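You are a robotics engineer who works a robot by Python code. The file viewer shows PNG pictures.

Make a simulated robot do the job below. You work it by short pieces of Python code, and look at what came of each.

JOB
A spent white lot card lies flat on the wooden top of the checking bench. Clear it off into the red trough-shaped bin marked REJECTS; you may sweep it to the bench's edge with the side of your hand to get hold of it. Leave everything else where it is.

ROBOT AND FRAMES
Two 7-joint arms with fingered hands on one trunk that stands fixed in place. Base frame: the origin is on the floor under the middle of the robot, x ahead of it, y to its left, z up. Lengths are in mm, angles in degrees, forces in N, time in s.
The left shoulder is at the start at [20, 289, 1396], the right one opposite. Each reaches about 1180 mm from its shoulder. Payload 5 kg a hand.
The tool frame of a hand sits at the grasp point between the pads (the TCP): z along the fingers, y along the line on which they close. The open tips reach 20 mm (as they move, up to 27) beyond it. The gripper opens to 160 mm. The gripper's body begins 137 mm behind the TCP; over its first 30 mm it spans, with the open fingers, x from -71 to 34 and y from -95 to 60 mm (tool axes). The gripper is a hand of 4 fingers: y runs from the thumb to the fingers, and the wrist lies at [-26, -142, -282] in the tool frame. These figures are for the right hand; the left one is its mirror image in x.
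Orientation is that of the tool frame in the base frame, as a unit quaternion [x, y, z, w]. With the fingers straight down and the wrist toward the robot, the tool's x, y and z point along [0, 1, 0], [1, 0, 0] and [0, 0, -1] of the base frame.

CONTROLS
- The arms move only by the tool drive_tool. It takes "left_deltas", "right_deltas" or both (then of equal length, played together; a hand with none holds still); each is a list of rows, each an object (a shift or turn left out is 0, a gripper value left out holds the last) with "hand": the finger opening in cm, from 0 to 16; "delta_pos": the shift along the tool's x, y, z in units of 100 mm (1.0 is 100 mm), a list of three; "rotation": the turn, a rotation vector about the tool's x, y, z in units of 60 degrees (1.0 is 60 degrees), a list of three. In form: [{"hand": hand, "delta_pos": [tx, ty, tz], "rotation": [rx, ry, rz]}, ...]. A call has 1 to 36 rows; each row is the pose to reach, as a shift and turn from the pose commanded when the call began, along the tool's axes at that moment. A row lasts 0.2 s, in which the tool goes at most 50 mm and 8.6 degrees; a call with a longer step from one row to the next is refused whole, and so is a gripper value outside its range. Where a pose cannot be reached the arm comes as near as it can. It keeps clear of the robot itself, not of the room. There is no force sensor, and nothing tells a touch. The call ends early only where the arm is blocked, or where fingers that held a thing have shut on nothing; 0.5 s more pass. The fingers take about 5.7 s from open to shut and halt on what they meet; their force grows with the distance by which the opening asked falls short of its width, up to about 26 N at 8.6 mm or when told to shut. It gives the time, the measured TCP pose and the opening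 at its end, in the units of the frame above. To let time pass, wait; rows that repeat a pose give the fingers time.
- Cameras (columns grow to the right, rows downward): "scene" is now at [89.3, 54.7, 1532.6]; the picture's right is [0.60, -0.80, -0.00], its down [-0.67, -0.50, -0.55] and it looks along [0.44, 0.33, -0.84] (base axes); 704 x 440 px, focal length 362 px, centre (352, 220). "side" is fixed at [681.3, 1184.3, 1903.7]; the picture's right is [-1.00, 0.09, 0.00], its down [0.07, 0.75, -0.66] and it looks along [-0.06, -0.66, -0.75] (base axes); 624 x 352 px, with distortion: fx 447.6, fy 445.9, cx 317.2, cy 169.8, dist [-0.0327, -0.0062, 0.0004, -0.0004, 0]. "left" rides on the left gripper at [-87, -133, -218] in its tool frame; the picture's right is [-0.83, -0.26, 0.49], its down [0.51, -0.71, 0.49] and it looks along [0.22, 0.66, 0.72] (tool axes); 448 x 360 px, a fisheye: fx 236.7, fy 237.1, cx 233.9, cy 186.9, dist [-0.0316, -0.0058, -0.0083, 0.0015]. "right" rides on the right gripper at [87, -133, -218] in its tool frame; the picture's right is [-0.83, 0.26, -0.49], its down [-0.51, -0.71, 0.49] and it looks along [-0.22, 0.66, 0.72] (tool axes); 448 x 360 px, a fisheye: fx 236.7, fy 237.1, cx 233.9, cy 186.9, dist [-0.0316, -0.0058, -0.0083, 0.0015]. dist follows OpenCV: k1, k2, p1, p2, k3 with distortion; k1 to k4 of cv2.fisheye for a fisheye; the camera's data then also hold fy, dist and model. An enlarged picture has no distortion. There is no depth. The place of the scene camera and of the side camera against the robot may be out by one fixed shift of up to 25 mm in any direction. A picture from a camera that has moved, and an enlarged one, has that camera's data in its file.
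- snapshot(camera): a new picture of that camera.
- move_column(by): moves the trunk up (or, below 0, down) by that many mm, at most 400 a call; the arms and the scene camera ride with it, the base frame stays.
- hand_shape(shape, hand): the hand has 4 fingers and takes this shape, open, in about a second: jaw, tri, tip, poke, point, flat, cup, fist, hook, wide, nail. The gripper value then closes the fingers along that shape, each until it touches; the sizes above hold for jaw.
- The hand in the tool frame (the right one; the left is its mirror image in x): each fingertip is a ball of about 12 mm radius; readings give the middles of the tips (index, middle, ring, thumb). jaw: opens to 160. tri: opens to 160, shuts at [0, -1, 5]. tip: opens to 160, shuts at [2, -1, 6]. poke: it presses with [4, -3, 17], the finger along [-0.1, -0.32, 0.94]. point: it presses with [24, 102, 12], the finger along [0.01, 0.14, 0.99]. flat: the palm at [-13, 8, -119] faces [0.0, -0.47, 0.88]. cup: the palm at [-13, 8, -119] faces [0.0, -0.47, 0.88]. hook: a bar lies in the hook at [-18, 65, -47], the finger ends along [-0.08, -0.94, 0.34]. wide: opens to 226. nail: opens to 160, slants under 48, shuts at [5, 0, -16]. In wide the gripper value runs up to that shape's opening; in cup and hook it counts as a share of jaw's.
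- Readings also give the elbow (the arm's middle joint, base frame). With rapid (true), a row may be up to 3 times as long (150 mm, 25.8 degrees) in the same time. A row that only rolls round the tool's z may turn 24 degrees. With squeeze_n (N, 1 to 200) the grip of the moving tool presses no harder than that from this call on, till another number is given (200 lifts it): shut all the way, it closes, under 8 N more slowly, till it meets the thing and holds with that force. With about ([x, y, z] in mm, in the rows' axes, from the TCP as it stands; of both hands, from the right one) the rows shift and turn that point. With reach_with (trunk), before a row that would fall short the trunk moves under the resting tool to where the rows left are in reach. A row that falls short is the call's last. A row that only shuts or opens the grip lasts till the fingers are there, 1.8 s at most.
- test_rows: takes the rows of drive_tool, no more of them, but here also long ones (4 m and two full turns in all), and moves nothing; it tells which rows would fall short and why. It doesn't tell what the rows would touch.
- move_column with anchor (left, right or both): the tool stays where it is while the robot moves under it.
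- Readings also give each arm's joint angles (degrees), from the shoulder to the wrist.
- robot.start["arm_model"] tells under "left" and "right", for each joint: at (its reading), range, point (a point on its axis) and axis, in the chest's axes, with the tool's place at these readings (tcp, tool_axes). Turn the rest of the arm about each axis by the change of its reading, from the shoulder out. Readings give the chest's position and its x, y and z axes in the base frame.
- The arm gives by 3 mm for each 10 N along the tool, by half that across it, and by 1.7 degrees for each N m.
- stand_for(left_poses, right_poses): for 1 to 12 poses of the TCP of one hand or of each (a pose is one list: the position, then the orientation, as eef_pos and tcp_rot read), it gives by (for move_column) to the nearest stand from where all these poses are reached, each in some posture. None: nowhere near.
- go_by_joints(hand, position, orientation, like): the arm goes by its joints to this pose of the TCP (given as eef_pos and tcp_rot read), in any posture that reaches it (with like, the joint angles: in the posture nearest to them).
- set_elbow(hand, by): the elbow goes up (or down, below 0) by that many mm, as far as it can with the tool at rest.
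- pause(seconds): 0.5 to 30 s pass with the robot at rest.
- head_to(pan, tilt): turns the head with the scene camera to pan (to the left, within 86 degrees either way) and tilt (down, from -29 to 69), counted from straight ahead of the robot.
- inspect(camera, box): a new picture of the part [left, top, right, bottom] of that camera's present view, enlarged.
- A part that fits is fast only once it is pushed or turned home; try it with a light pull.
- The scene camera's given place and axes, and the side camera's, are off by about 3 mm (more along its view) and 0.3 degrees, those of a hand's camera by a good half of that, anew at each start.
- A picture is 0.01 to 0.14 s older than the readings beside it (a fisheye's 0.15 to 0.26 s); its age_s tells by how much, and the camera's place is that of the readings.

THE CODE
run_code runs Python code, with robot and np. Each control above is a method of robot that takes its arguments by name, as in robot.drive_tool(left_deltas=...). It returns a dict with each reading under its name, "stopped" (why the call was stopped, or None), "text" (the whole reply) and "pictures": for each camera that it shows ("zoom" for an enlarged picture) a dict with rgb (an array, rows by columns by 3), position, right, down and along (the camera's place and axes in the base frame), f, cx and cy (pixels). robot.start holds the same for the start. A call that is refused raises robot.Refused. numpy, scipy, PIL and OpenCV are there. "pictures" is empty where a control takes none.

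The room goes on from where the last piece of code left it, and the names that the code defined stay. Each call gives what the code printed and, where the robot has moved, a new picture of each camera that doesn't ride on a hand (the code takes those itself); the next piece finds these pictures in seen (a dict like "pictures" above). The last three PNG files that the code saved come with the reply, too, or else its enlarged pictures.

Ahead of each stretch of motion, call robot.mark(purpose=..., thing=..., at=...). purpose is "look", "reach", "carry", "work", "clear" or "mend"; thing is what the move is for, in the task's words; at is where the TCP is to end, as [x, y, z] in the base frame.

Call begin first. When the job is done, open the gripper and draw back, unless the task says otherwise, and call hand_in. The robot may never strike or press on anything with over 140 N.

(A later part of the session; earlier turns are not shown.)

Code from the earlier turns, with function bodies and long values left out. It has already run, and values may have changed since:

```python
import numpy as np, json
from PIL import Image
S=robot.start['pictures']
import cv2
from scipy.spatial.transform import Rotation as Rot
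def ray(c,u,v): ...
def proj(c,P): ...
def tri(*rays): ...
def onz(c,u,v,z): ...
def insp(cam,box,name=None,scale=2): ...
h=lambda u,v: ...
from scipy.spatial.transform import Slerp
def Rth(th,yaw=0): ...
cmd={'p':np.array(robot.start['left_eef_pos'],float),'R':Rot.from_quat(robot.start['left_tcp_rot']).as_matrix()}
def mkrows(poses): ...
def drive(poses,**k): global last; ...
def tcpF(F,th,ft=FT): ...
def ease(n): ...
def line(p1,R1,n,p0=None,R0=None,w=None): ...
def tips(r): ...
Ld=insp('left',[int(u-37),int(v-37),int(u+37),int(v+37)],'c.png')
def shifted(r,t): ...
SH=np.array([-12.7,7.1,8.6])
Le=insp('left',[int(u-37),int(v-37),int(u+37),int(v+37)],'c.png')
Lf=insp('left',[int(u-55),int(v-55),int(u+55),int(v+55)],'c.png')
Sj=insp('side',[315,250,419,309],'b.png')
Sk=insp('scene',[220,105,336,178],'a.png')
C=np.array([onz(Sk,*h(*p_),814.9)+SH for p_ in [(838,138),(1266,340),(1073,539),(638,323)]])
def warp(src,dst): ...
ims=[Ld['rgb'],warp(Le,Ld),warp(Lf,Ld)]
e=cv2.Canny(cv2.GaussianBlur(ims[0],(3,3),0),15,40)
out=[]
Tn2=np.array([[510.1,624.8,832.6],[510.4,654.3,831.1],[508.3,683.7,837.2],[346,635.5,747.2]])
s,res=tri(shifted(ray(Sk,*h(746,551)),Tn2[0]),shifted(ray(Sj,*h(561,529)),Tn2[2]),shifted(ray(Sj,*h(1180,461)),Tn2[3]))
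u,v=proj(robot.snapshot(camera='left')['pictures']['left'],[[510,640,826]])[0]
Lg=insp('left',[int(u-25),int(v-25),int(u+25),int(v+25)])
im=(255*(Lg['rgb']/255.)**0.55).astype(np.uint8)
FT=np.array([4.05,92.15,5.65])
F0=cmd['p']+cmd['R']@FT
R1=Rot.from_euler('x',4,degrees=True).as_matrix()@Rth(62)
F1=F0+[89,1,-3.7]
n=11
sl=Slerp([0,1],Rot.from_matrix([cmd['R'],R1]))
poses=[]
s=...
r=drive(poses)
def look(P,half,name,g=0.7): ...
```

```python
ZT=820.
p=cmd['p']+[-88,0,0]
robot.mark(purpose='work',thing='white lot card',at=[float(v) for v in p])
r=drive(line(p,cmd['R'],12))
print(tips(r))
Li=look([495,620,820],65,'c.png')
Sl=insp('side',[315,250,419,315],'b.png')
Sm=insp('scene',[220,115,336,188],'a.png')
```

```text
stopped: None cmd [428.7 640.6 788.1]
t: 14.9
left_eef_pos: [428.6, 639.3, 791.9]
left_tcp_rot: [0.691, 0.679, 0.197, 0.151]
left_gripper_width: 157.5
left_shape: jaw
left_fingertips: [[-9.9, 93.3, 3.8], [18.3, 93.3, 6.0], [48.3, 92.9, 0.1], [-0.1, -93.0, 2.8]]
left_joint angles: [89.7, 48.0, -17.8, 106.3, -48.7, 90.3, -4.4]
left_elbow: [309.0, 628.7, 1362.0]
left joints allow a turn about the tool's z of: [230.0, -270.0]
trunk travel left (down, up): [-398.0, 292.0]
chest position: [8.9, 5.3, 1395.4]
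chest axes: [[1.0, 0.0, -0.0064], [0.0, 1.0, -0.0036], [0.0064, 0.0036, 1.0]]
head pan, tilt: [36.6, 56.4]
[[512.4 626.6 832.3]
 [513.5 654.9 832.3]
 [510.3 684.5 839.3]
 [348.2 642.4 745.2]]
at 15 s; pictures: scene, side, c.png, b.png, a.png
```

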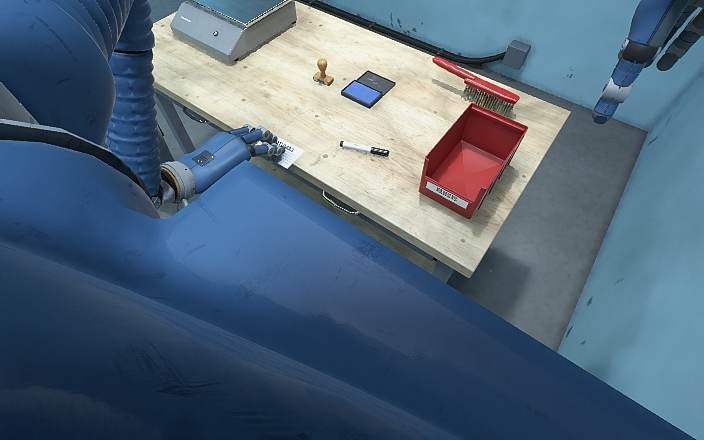

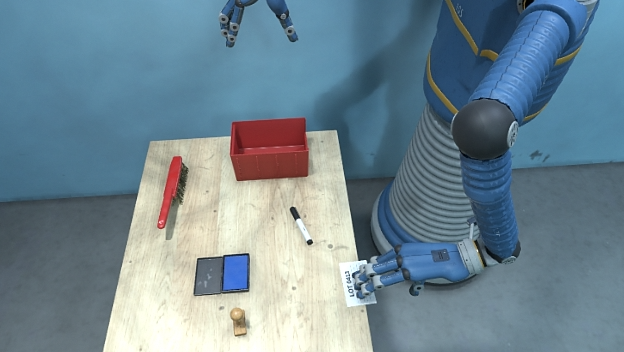

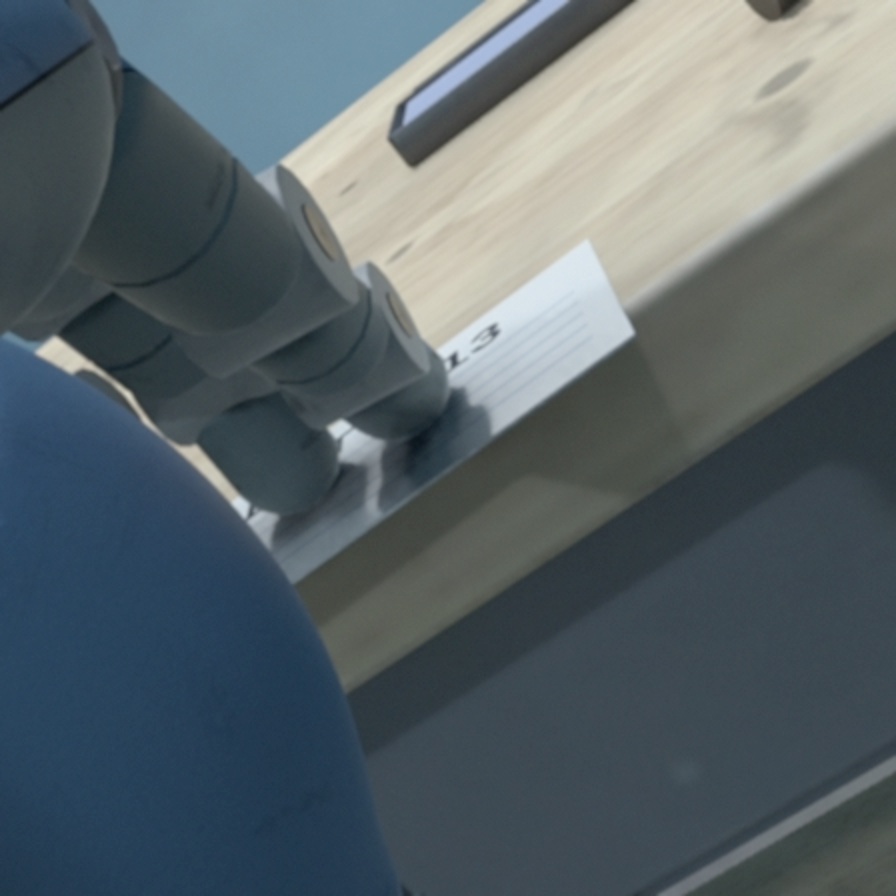

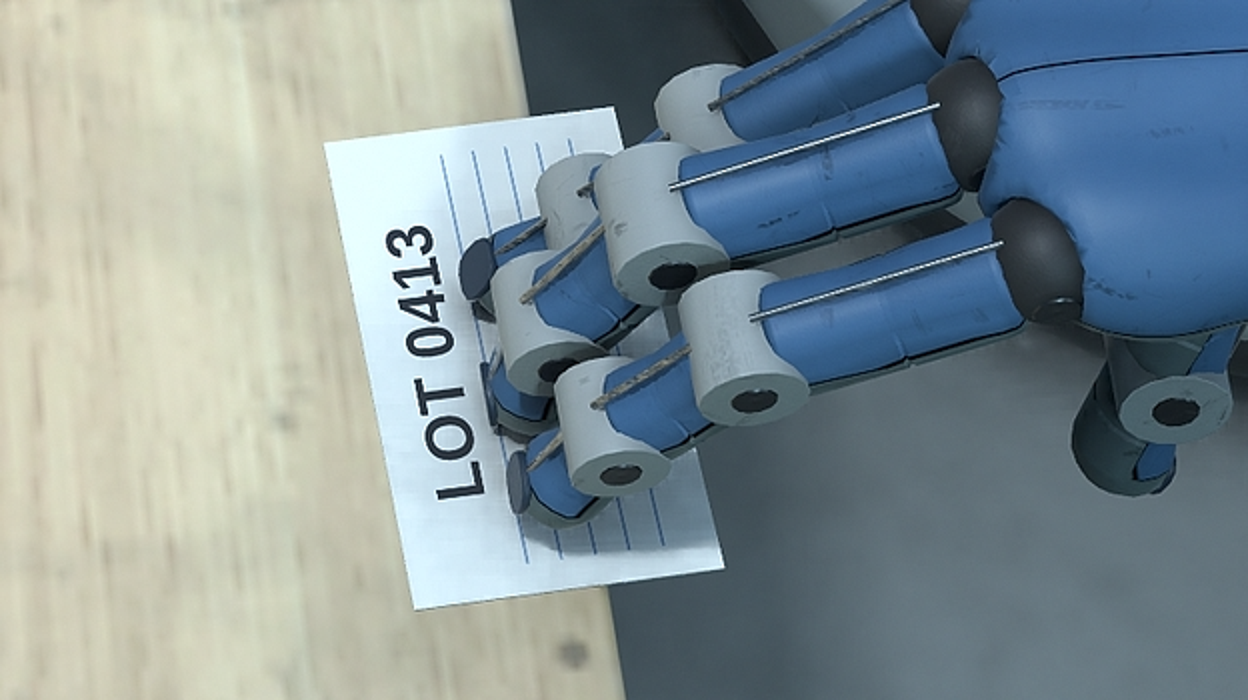

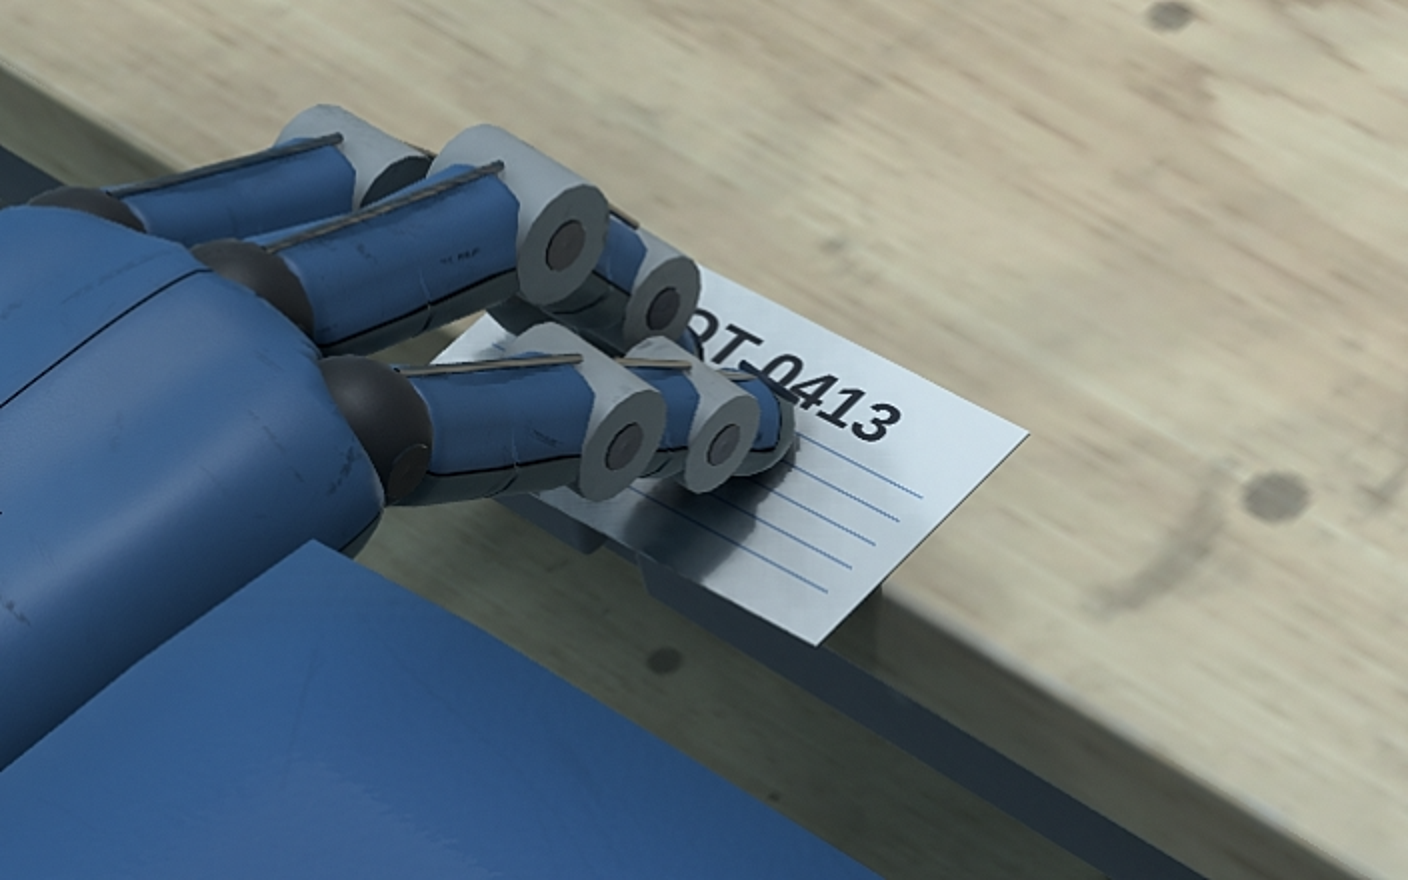

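```python
SH=np.array([-12.7,7.1,5.1])
C=np.array([onz(Sl,*h(*p_),814.9)+SH for p_ in [(415,610),(324,143),(613,106),(724,568)]]);print(C,C.mean(0))
print('edge',[onz(Sl,*h(*p_),814.5)+SH for p_ in [(528,114),(607,588)]])
for px,P in [((588,239),C[1]),((635,334),C[2])]:
    print(tri(ray(Li,*h(*px)),(P,np.array([0,0,1.]))))
print(Li['position'])
o,d=ray(Sm,*h(817,645)); print(tri((o,d),ray(Sl,*h(613,106)))[0]+SH)
print(tri(ray(Sm,*h(884,585)),ray(Sl,*h(528,115)))[0]+SH)
```

```text
[[547.9 707.1 820. ]
 [554.5 579.7 820. ]
 [478.5 575.5 820. ]
 [472.1 703.1 820. ]] [513.2 641.3 820. ]
edge [array([500.8, 575.7, 819.6]), array([501. , 705.4, 819.6])]
(array([554.6, 579.1, 824.8]), [np.float64(0.5664603677218705), np.float64(0.5664603677217643)])
(array([478.6, 574.9, 824.4]), [np.float64(0.6607418971767294), np.float64(0.6607418971766345)])
[205.8 542.  915.1]
[479.1 575.5 820.5]
[501.2 575.8 819.8]
at 15 s; pictures: none, as the robot has not moved
```

```python
TH=27
Rp=Rth(TH)
# TCP such that the thumb's middle meets the card's underside at x=484.5
wt=25.5/np.cos(np.radians(TH))
Pp=np.array([484.5,638.5,807.3])-Rp@np.array([0,-wt/2-1,5])
print('pinch TCP',Pp)
ftw=lambda w:np.array([4.05,12.15+w/2,5.65])
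F0=cmd['p']+cmd['R']@ftw(160); R0_=cmd['R']
WE=30
F1=Pp+Rp@ftw(WE); print(F0,F1)
poses=[(cmd['p']+[-1.5,0,0],R0_,None),(cmd['p']+[-3,0,0],R0_,None),(cmd['p']+[-3,0,5],R0_,None),(cmd['p']+[-3,0,13],R0_,None)]
Fa=F0+[-3,0,21]
sl=Slerp([0,1],Rot.from_matrix([R0_,Rp]))
n=24
for i,s in enumerate(ease(n)):
    t=(i+1)/n; w=160+(WE-160)*t
    R=sl(min(s,1)).as_matrix(); F=Fa+(F1-Fa)*t+[0,0,4*np.sin(np.pi*t)]
    poses.append((F-R@ftw(w),R,w))
tr=robot.test_rows(left_deltas=mkrows(poses))['text'];print(tr)
if tr.startswith('every row'):
    robot.mark(purpose='reach',thing='white lot card',at=[float(v) for v in Pp])
    r=drive(poses)
    print(tips(r))
    Lj=look([490,625,820],65,'c.png')
    Sn=insp('side',[315,250,419,315],'b.png')
    So=insp('scene',[220,115,336,188],'a.png')
```

```text
pinch TCP [487.  638.5 823.2]
[512.7 642.  826.6] [504.4 642.5 844.8]
every row is in reach
left fingertips at the last pose, as now bent (base frame): [[531.0, 628.0, 905.0], [533.0, 657.0, 905.0], [528.0, 686.0, 907.0], [446.0, 638.0, 740.0]]
stopped: None cmd [487.  638.5 823.2]
t: 21.1
left_eef_pos: [485.4, 637.6, 822.7]
left_tcp_rot: [0.602, 0.605, 0.369, 0.369]
left_gripper_width: 32.9
left_shape: jaw
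left_fingertips: [[-9.8, 24.3, 6.3], [18.8, 26.2, 4.6], [48.0, 27.6, 0.8], [-0.5, -27.3, 2.1]]
left_joint angles: [56.0, 61.4, 27.9, 82.5, -66.4, 105.9, -6.5]
left_elbow: [189.8, 673.0, 1242.2]
left joints allow a turn about the tool's z of: [230.0, -190.0]
trunk travel left (down, up): [-398.0, 292.0]
chest position: [8.4, 5.6, 1396.1]
chest axes: [[1.0, 0.0, -0.0062], [0.0, 1.0, -0.004], [0.0062, 0.004, 1.0]]
head pan, tilt: [36.6, 56.4]
[[502.1 627.9 841.5]
 [501.4 656.5 843.9]
 [498.5 685.7 846.8]
 [474.8 637.  797.4]]
at 21 s; pictures: scene, side, c.png, b.png, a.png
```

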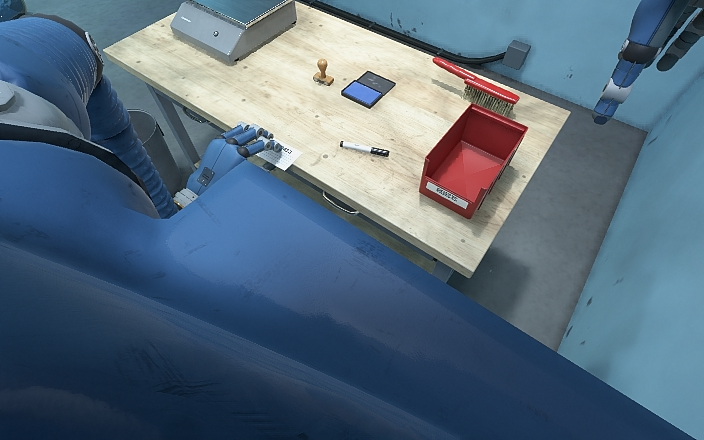

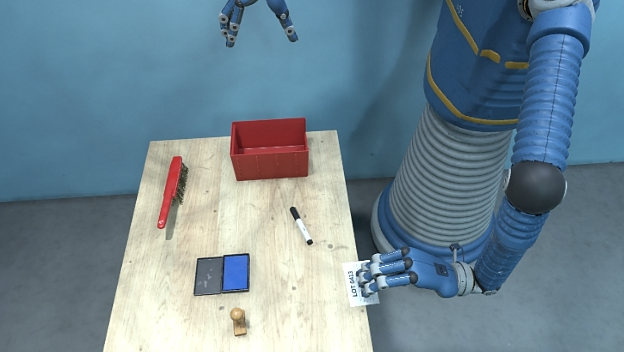

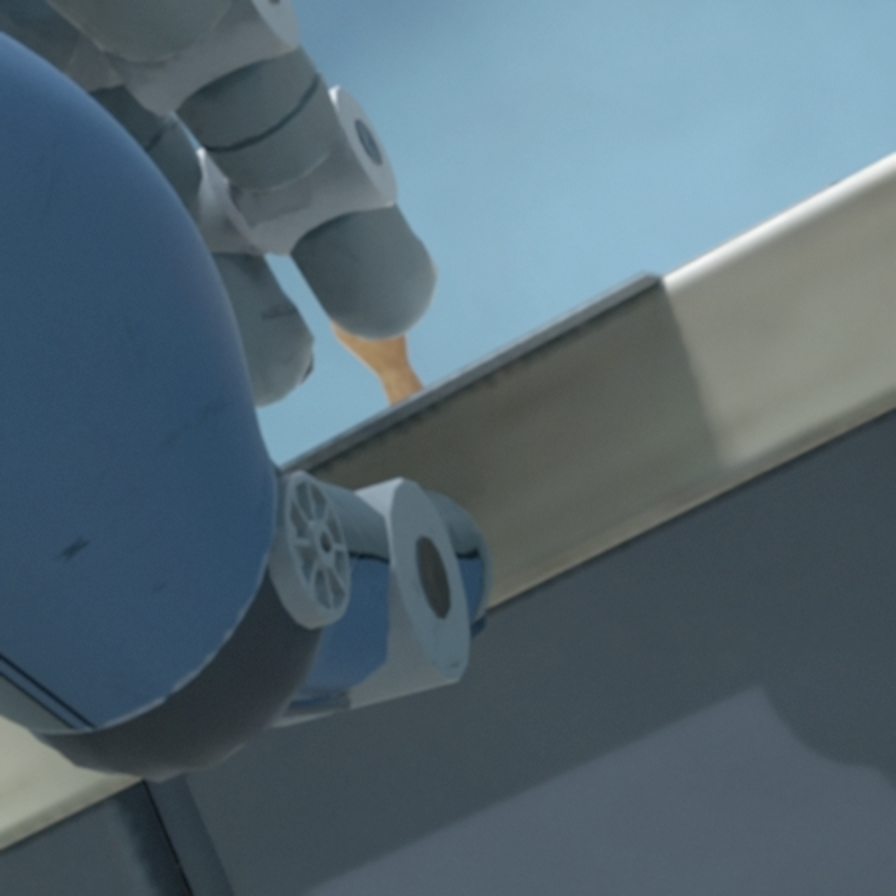

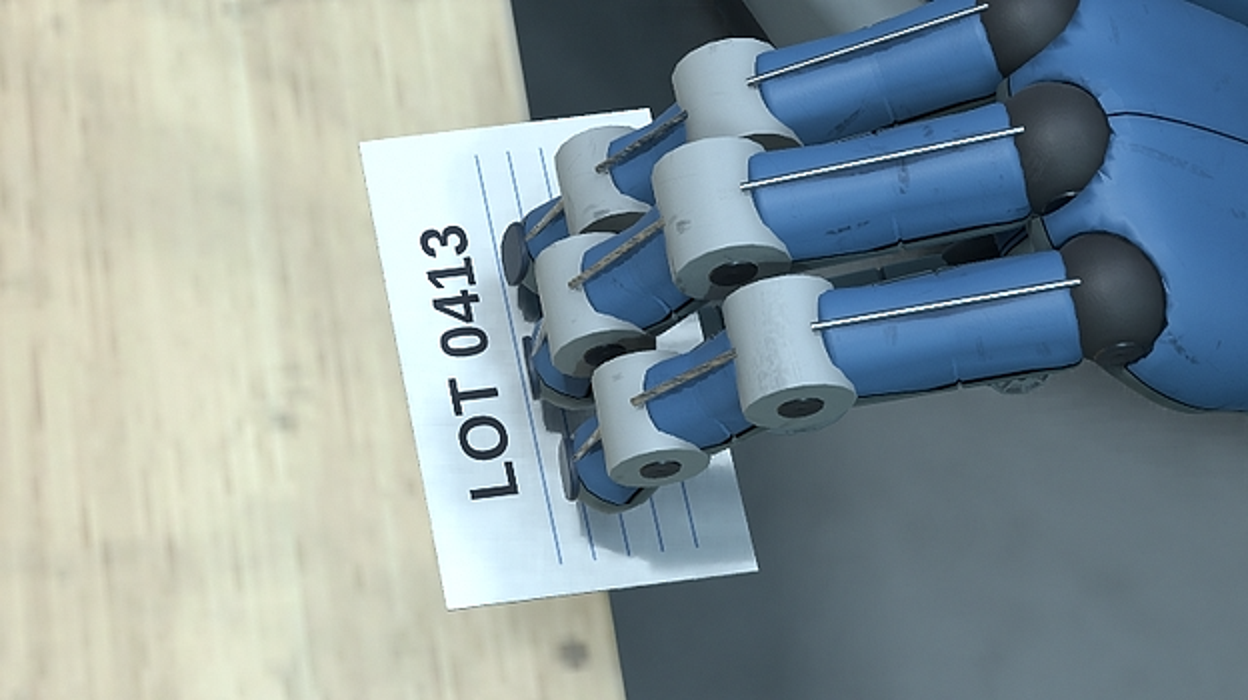

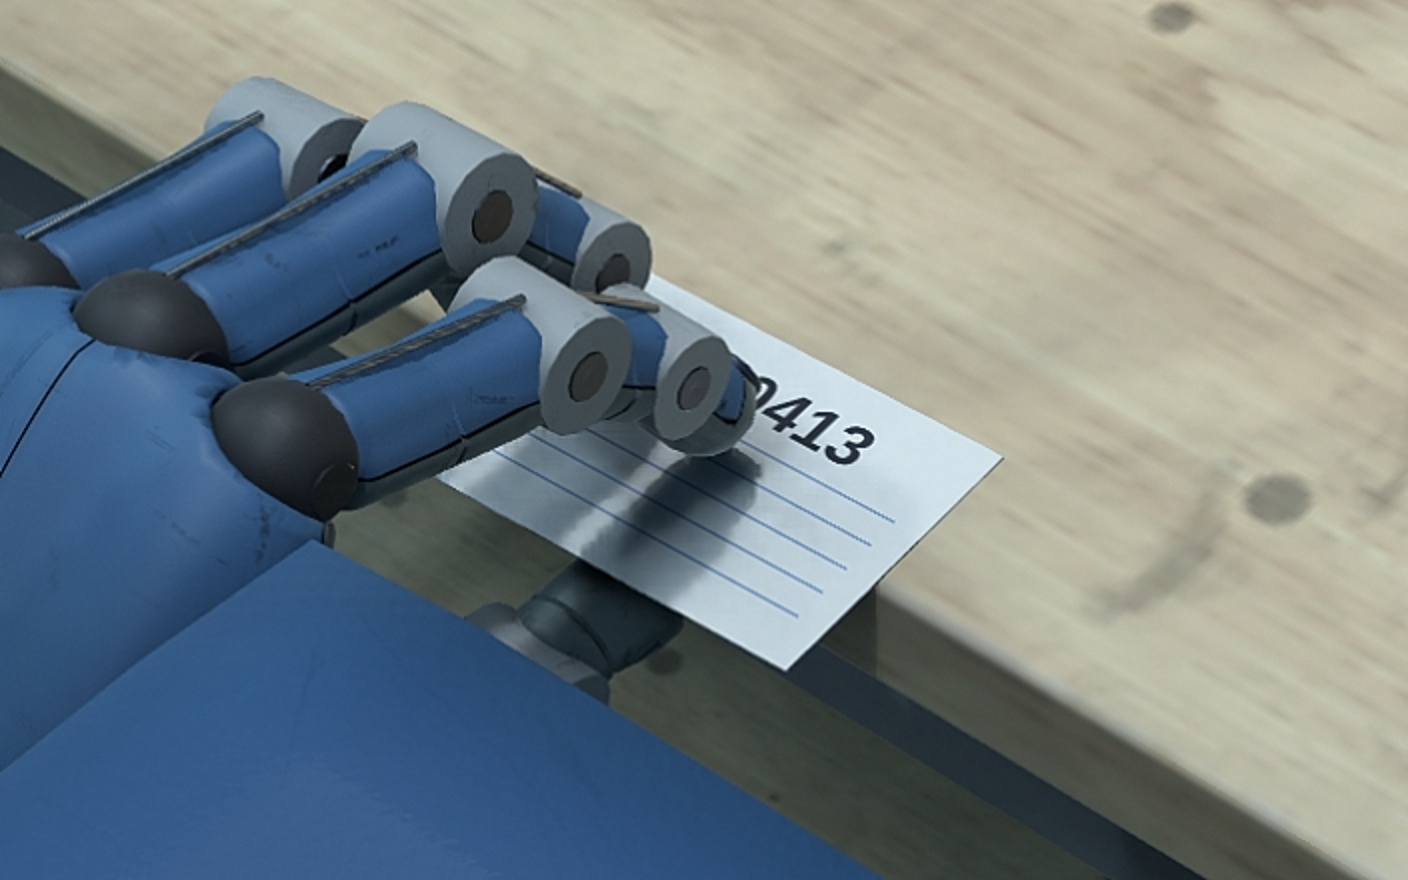

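```python
p=cmd['p']+[3,0,1.2]
robot.mark(purpose='reach',thing='white lot card',at=[float(v) for v in p])
r=drive([(cmd['p']+[1.5,0,0.6],Rp,25),(p,Rp,20),(p,Rp,0)],squeeze_n=12)
print(tips(r))
Lk=look([490,625,820],65,'c.png')
Sp=insp('side',[315,250,419,315],'b.png')
Sq=insp('scene',[220,115,336,188],'a.png')
```

```text
stopped: None cmd [490.  638.5 824.4]
t: 23.4
left_eef_pos: [489.6, 638.0, 827.2]
left_tcp_rot: [0.602, 0.603, 0.371, 0.369]
left_gripper_width: 0.0
left_shape: jaw
left_fingertips: [[-10.9, 10.5, 5.8], [19.0, 10.8, 7.1], [49.0, 8.3, 1.2], [0.0, -13.5, 4.2]]
left_joint angles: [56.3, 61.4, 27.9, 82.5, -66.4, 105.9, -6.8]
left_elbow: [194.6, 674.9, 1247.7]
left joints allow a turn about the tool's z of: [230.0, -190.0]
trunk travel left (down, up): [-398.0, 292.0]
chest position: [8.2, 5.3, 1396.2]
chest axes: [[1.0, 0.0, -0.006], [0.0, 1.0, -0.0038], [0.006, 0.0038, 1.0]]
head pan, tilt: [36.6, 56.4]
[[499.6 627.1 833.9]
 [500.8 657.  833.7]
 [494.3 687.  834.1]
 [487.2 638.  813.3]]
at 23 s; pictures: scene, side, c.png, b.png, a.png
```

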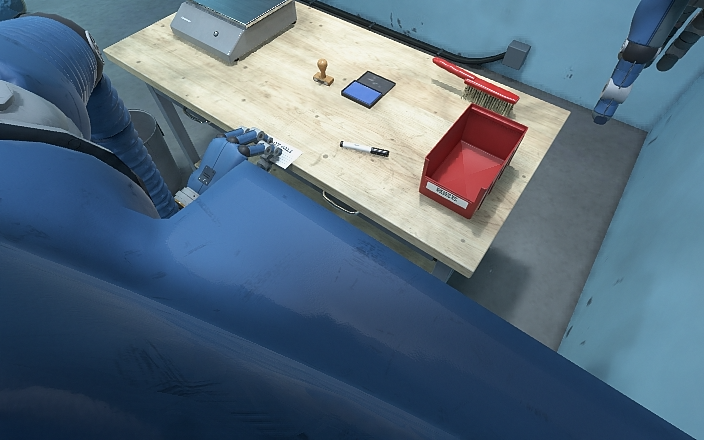

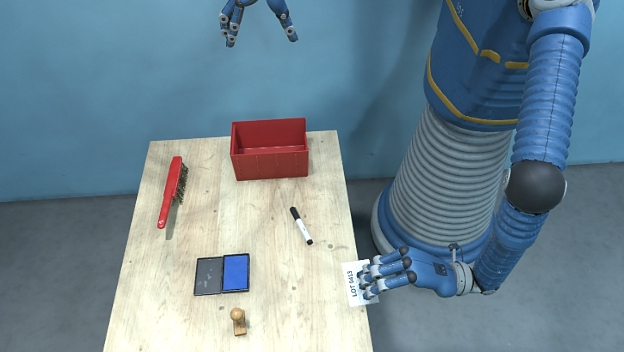

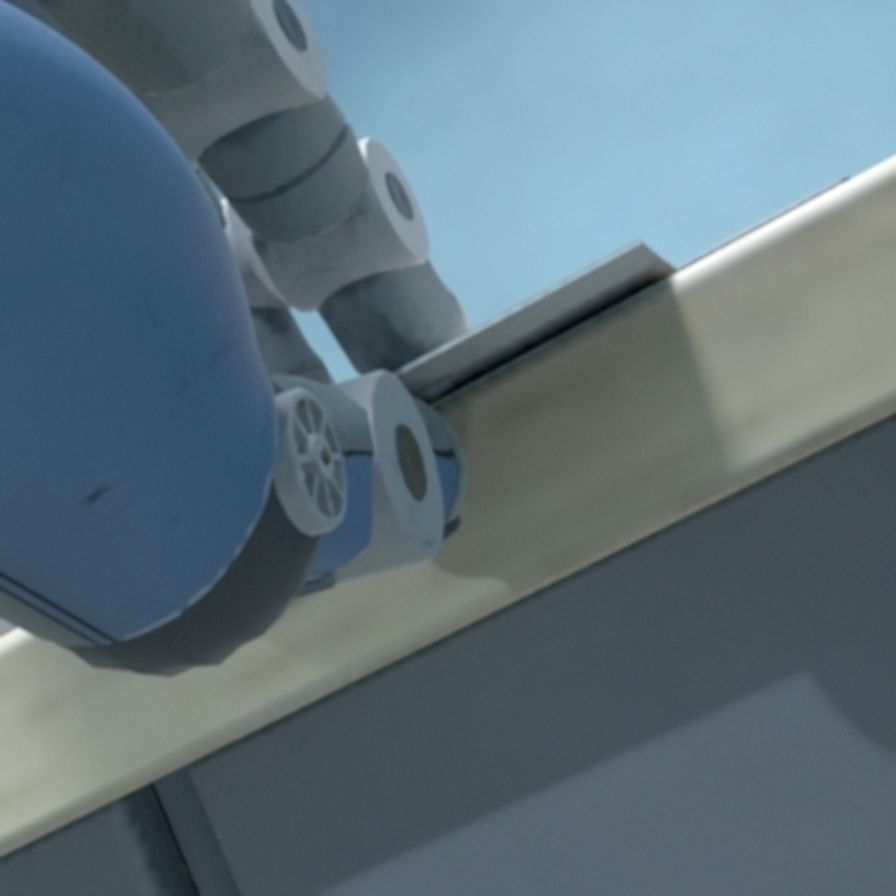

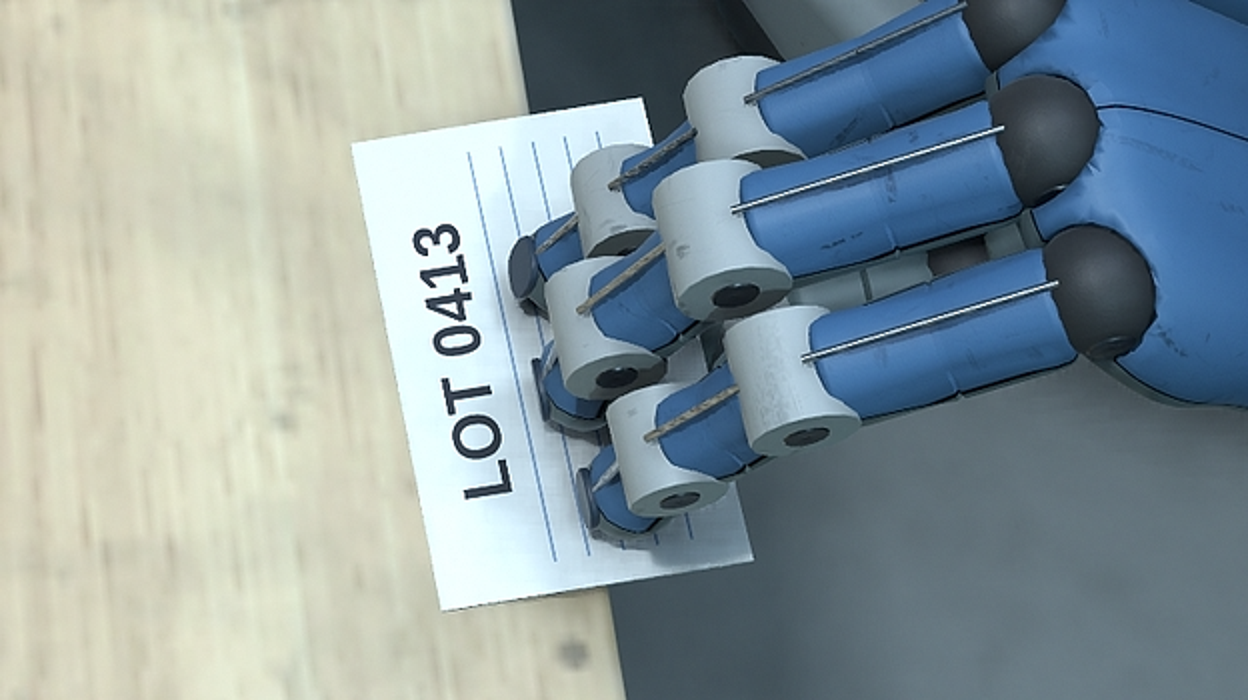

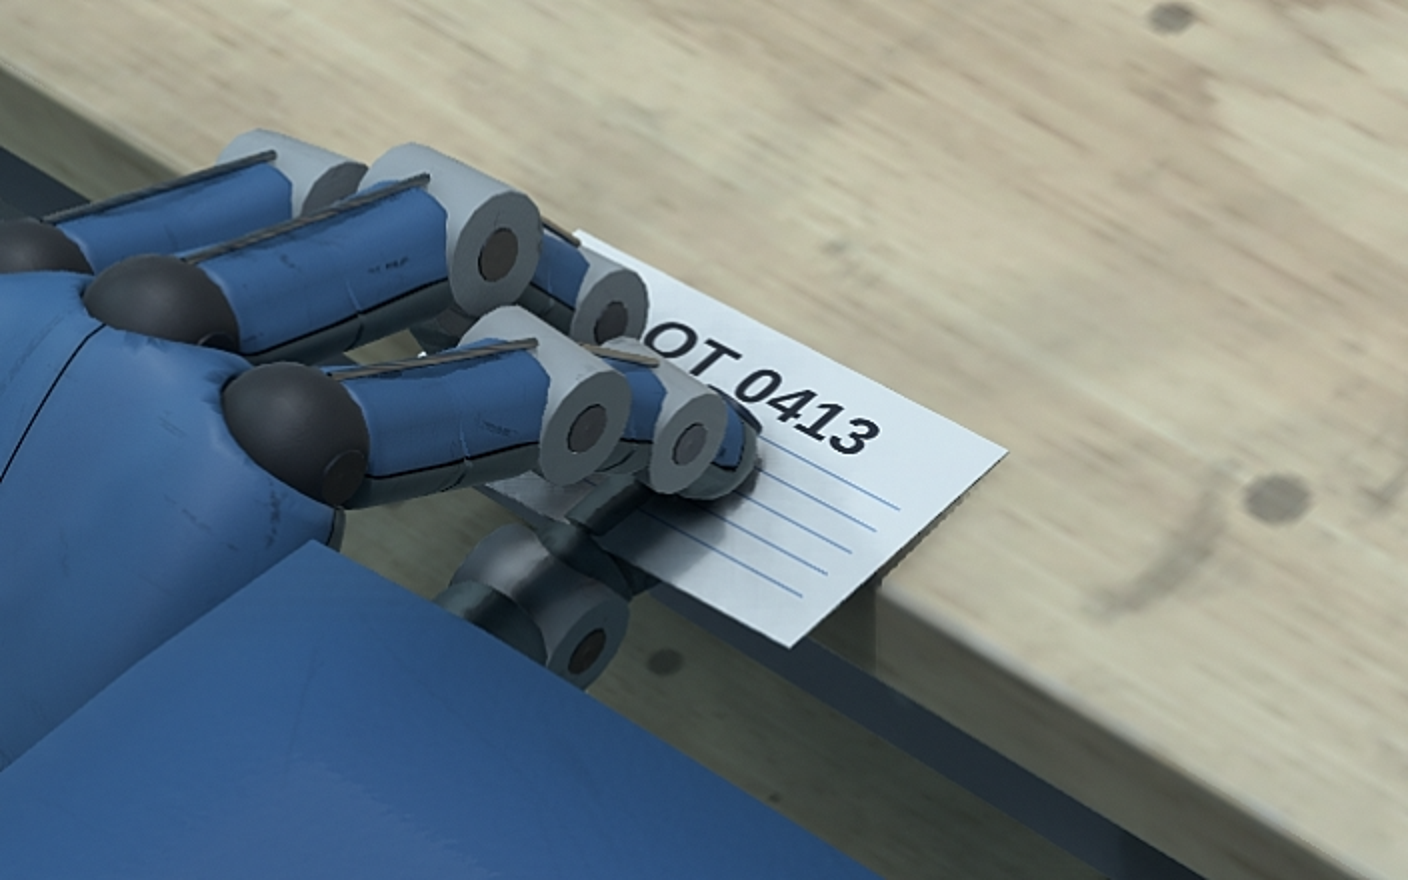

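```python
def bez(P,t):
    P=[np.array(p,float) for p in P]
    while len(P)>1: P=[a+(b-a)*t for a,b in zip(P,P[1:])]
    return P[0]
p0=cmd['p'].copy(); p1=np.array([530,610,940.]); Rl=Rth(40,-8)
sl=Slerp([0,1],Rot.from_matrix([cmd['R'],Rl]))
poses=[(bez([p0,p0+[-3,0,50],p0+[0,0,85],p1],s),sl(min(1,s**2)).as_matrix(),None) for s in ease(10)]
robot.mark(purpose='carry',thing='white lot card',at=[730.,190.,900.])
r=drive(poses)
print(tips(r))
Ll=look(p1+[10,0,0],75,'c.png')
u,v=proj(S['side'],p1-SH)[0]; Sr=insp('side',[int(u-55),int(v-36),int(u+55),int(v+36)],'b.png')
u,v=proj(S['scene'],p1-SH)[0]; Ss=insp('scene',[int(u-60),int(v-40),int(u+60),int(v+40)],'a.png')
```

```text
stopped: None cmd [530. 610. 940.]
t: 25.9
left_eef_pos: [528.5, 608.1, 940.4]
left_tcp_rot: [0.685, 0.594, 0.278, 0.317]
left_gripper_width: 0.0
left_shape: jaw
left_fingertips: [[-9.8, 10.4, 5.7], [18.7, 8.2, 5.5], [48.4, 6.0, -0.3], [-0.3, -12.0, 3.9]]
left_joint angles: [100.7, 95.4, 21.8, 105.5, -94.8, 52.7, -11.9]
left_elbow: [-2.8, 734.6, 1358.8]
left joints allow a turn about the tool's z of: [60.0, -360.0]
trunk travel left (down, up): [-398.0, 292.0]
chest position: [7.5, 5.8, 1394.9]
chest axes: [[1.0, 0.0001, -0.0057], [-0.0001, 1.0, -0.0043], [0.0057, 0.0043, 1.0]]
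head pan, tilt: [36.6, 56.4]
[[538.1 596.8 944.6]
 [540.5 625.3 943.2]
 [538.9 655.5 945.4]
 [523.8 608.5 928.7]]
at 26 s; pictures: scene, side, c.png, b.png, a.png
```

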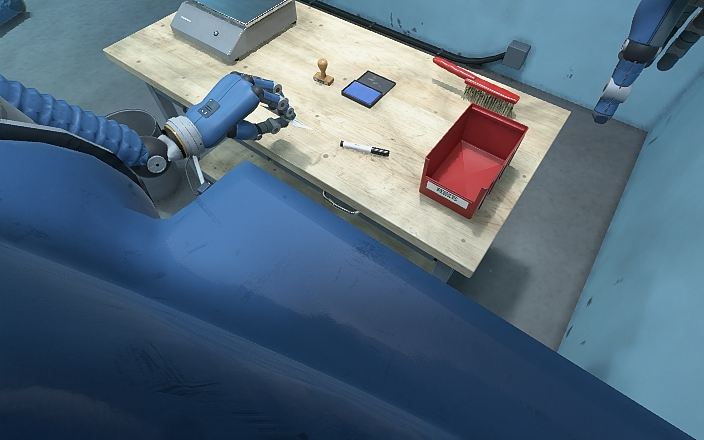

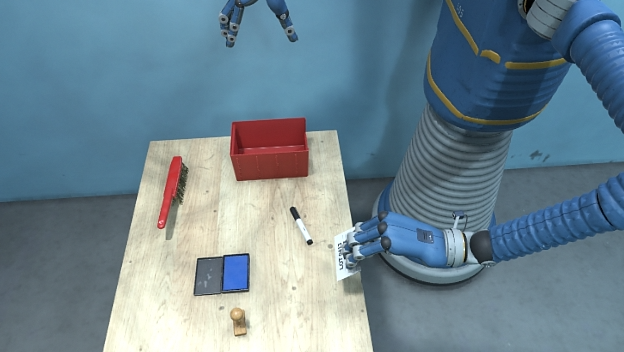

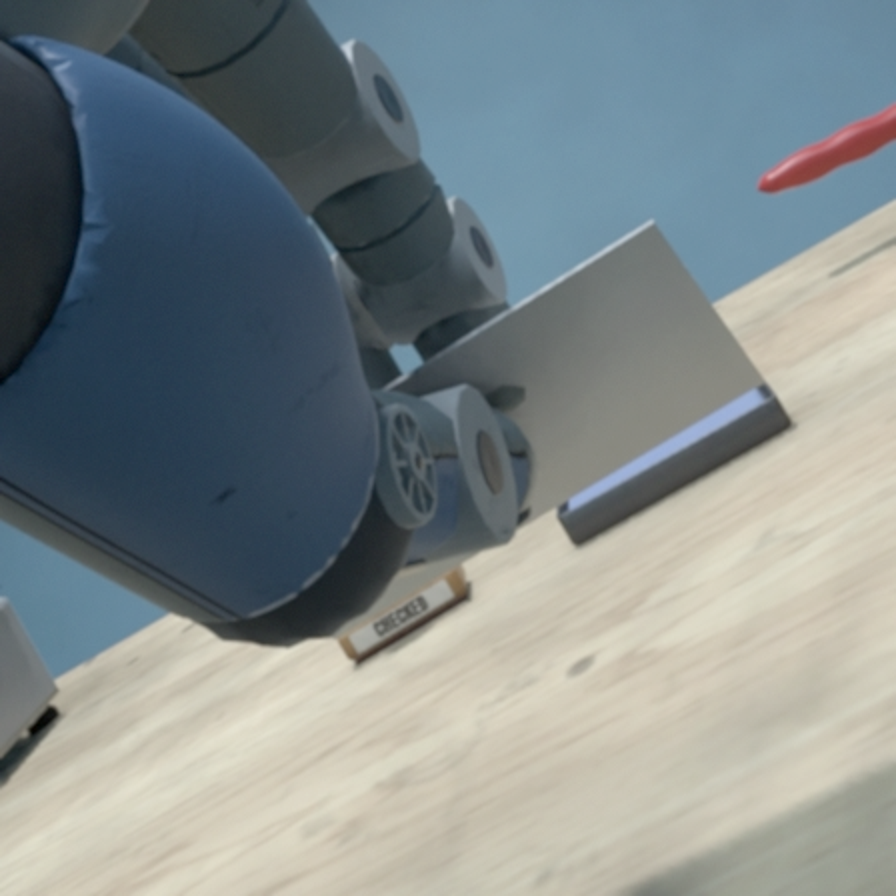

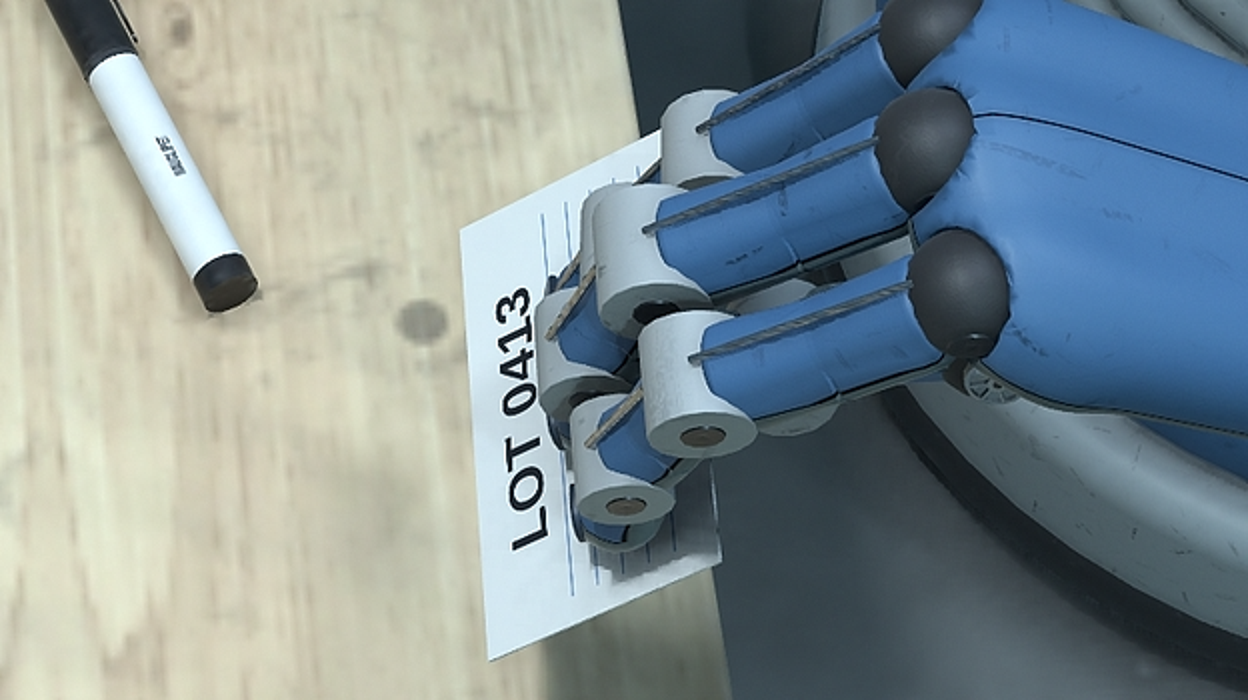

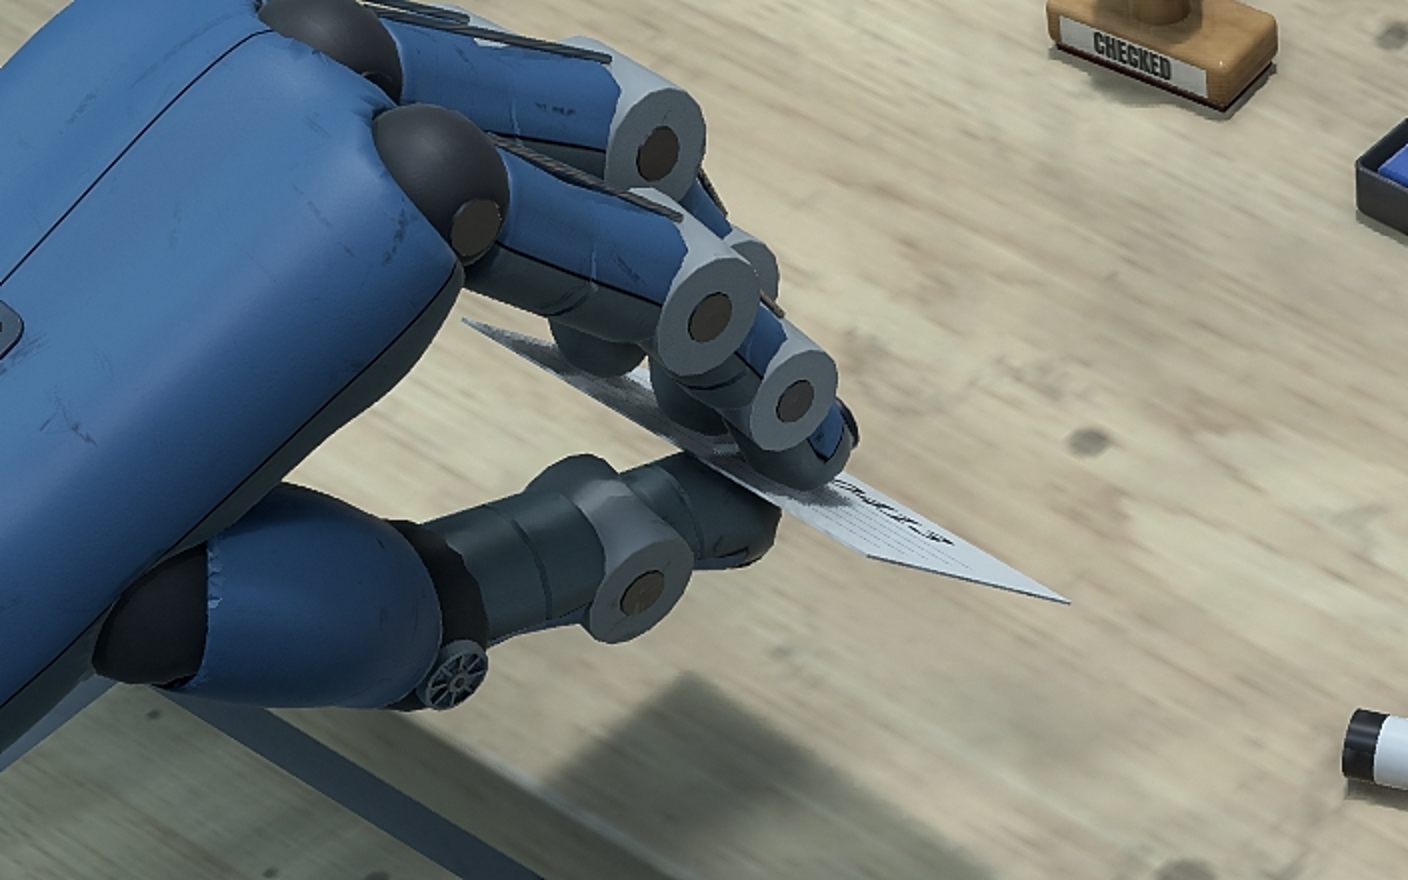

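```python
Rm=Rot.from_quat(last['left_tcp_rot']).as_matrix(); pm=np.array(last['left_eef_pos'])
tool=lambda P:Rm.T@(P-pm)
def rayS(c,u,v):
    o,d=ray(c,*h(u,v)); return o+SH,d
for a,b in [((1071,602),(460,230)),((462,319),(721,561))]:
    P,e=tri(rayS(Ss,*a),rayS(Sr,*b)); print('card',tool(P),e)
for nm,a,b in [('card',(868,556),(653,220)),('thumbIP',(642,593),(489,461)),('thumbMCP',(457,676),(418,463)),('idxDIP',(794,401),(482,246)),('idxPIP',(709,317),(388,98))]:
    P,e=tri(rayS(Ss,*a),ray(Ll,*h(*b))); print(nm,tool(P),e)
BIN=np.array([[856.9,255.8,940.5],[857.1,111.6,940.5],[625.4,109.9,940.5],[626,256.8,940.5]])+SH
print(BIN,BIN.mean(0))
for yaw,th in [(-90,90),(-80,90),(-75,85),(-90,100)]:
    print(yaw,th,robot.test_rows(left_deltas=mkrows([([650,420,1060],Rth(70,yaw/2),None),([722,190,1020],Rth(th,yaw),None),([722,190,895],Rth(th,yaw),None)]))['text'])
```

```text
card [-57.    1.2  60. ] [np.float64(0.22936127716453297), np.float64(0.2293612771646206)]
card [ 66.6  -6.2 -20.5] [np.float64(0.5465318692853768), np.float64(0.5465318692853133)]
card [-60.6   6.  -16.4] [np.float64(0.7549861020316398), np.float64(0.7549861020316089)]
thumbIP [-15.1 -28.7 -24.8] [np.float64(0.8660741576295116), np.float64(0.8660741576299641)]
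thumbMCP [-22.8 -50.  -73.8] [np.float64(0.2002573692356017), np.float64(0.20025736923537707)]
idxDIP [-24.6  23.1 -15. ] [np.float64(0.8383247666211969), np.float64(0.8383247666211662)]
idxPIP [-28.6  37.9 -53.1] [np.float64(1.1188590315095506), np.float64(1.1188590315094942)]
[[844.2 262.9 945.6]
 [844.4 118.7 945.6]
 [612.7 117.  945.6]
 [613.3 263.9 945.6]] [728.6 190.6 945.6]
-90 90 left hand would fall short: row 1, 2, 3 (row 1: joint 5 at its end (1 is at the shoulder); short by 91.0 mm and 17.0 degrees; another posture of the arm reaches the last pose; with reach_with the robot looks for a place from which the rows are in reach)
left fingertips at the last pose, as now bent (base frame): [[711.0, 179.0, 890.0], [740.0, 181.0, 890.0], [769.0, 183.0, 896.0], [721.0, 201.0, 892.0]]
-80 90 left hand would fall short: row 1, 2, 3 (row 1: joint 5 at its end (1 is at the shoulder); short by 82.0 mm and 14.0 degrees; another posture of the arm reaches the last pose; with reach_with the robot looks for a place from which the rows are in reach)
left fingertips at the last pose, as now bent (base frame): [[713.0, 178.0, 890.0], [741.0, 185.0, 890.0], [769.0, 192.0, 896.0], [719.0, 201.0, 892.0]]
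-75 85 left hand would fall short: row 1, 2, 3 (row 1: joint 5 at its end (1 is at the shoulder); short by 78.0 mm and 13.0 degrees; another posture of the arm reaches the last pose; with reach_with the robot looks for a place from which the rows are in reach)
left fingertips at the last pose, as now bent (base frame): [[714.0, 177.0, 891.0], [741.0, 186.0, 891.0], [769.0, 196.0, 897.0], [718.0, 200.0, 891.0]]
-90 100 left hand would fall short: row 1, 2, 3 (row 1: joint 5 at its end (1 is at the shoulder); short by 91.0 mm and 17.0 degrees; another posture of the arm reaches the last pose; with reach_with the robot looks for a place from which the rows are in reach)
left fingertips at the last pose, as now bent (base frame): [[711.0, 180.0, 889.0], [740.0, 182.0, 889.0], [769.0, 183.0, 895.0], [721.0, 202.0, 895.0]]
at 26 s; pictures: scene, side
```

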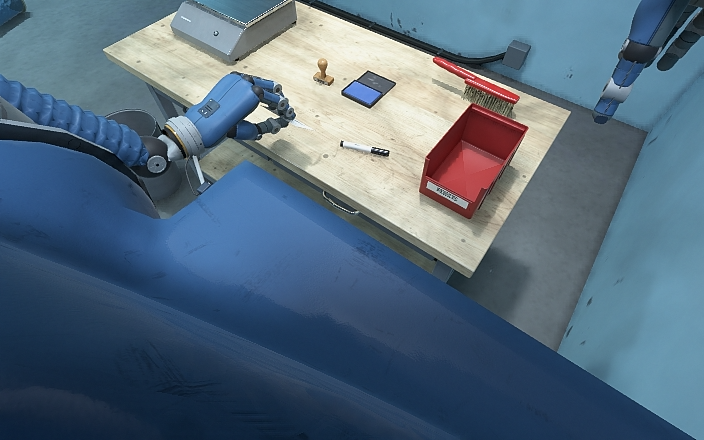

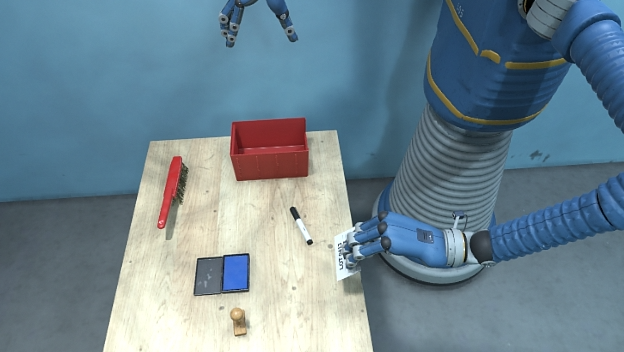

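```python
def carry(pe,th_e,yaw_e,a_th,a_yaw,n=26):
    p0=cmd['p'].copy(); pe=np.array(pe,float)
    P=[p0,p0+[60,-50,90],pe+[-25,130,70],pe]
    out=[]
    for i,s in enumerate(ease(n)):
        st=1-(1-s)**a_th if a_th>=1 else s**(1/a_th)
        sy=s**a_yaw
        out.append((bez(P,s),Rth(40+(th_e-40)*st,-8+(yaw_e+8)*sy),None))
    return out
for a_th,a_yaw in [(1,1),(2,1),(2,1.5),(3,1),(3,2),(1,2)]:
    try:
        t=robot.test_rows(left_deltas=mkrows(carry([724,190,1030],90,-85,a_th,a_yaw)+[([724,190,895],Rth(90,-85),None)]))['text']
    except Exception as ex: t=str(ex)
    print(a_th,a_yaw,t.split('\n')[0])
```

```text
1 1 left hand would fall short: row 11, 12, 13, 14, 15, 16, 17, 18, 19, 20, 21, 22, 23, 24, 25, 26, 27 (row 11: joint 5 at its end (1 is at the shoulder); short by 18.0 mm and 3.0 degrees; another posture of the arm reaches the last pose; with reach_with the robot looks for a place from which the rows are in reach)
2 1 left hand would fall short: row 10, 11, 12, 13, 14, 15, 16, 17, 18, 19, 20, 21, 22, 23, 24, 25, 26, 27 (row 10: joint 3, 5 at its end (1 is at the shoulder); short by 14.0 mm and 3.0 degrees; another posture of the arm reaches the last pose; with reach_with the robot looks for a place from which the rows are in reach)
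2 1.5 every row is in reach
3 1 left hand would fall short: row 9, 10, 11, 12, 13, 14, 15, 16, 17, 18, 19, 20, 21, 22, 23, 24, 25, 26, 27 (row 9: joint 3, 5 at its end (1 is at the shoulder); short by 8.0 mm and 2.0 degrees; another posture of the arm reaches the last pose; with reach_with the robot looks for a place from which the rows are in reach)
3 2 every row is in reach
1 2 every row is in reach
at 26 s; pictures: scene, side
```

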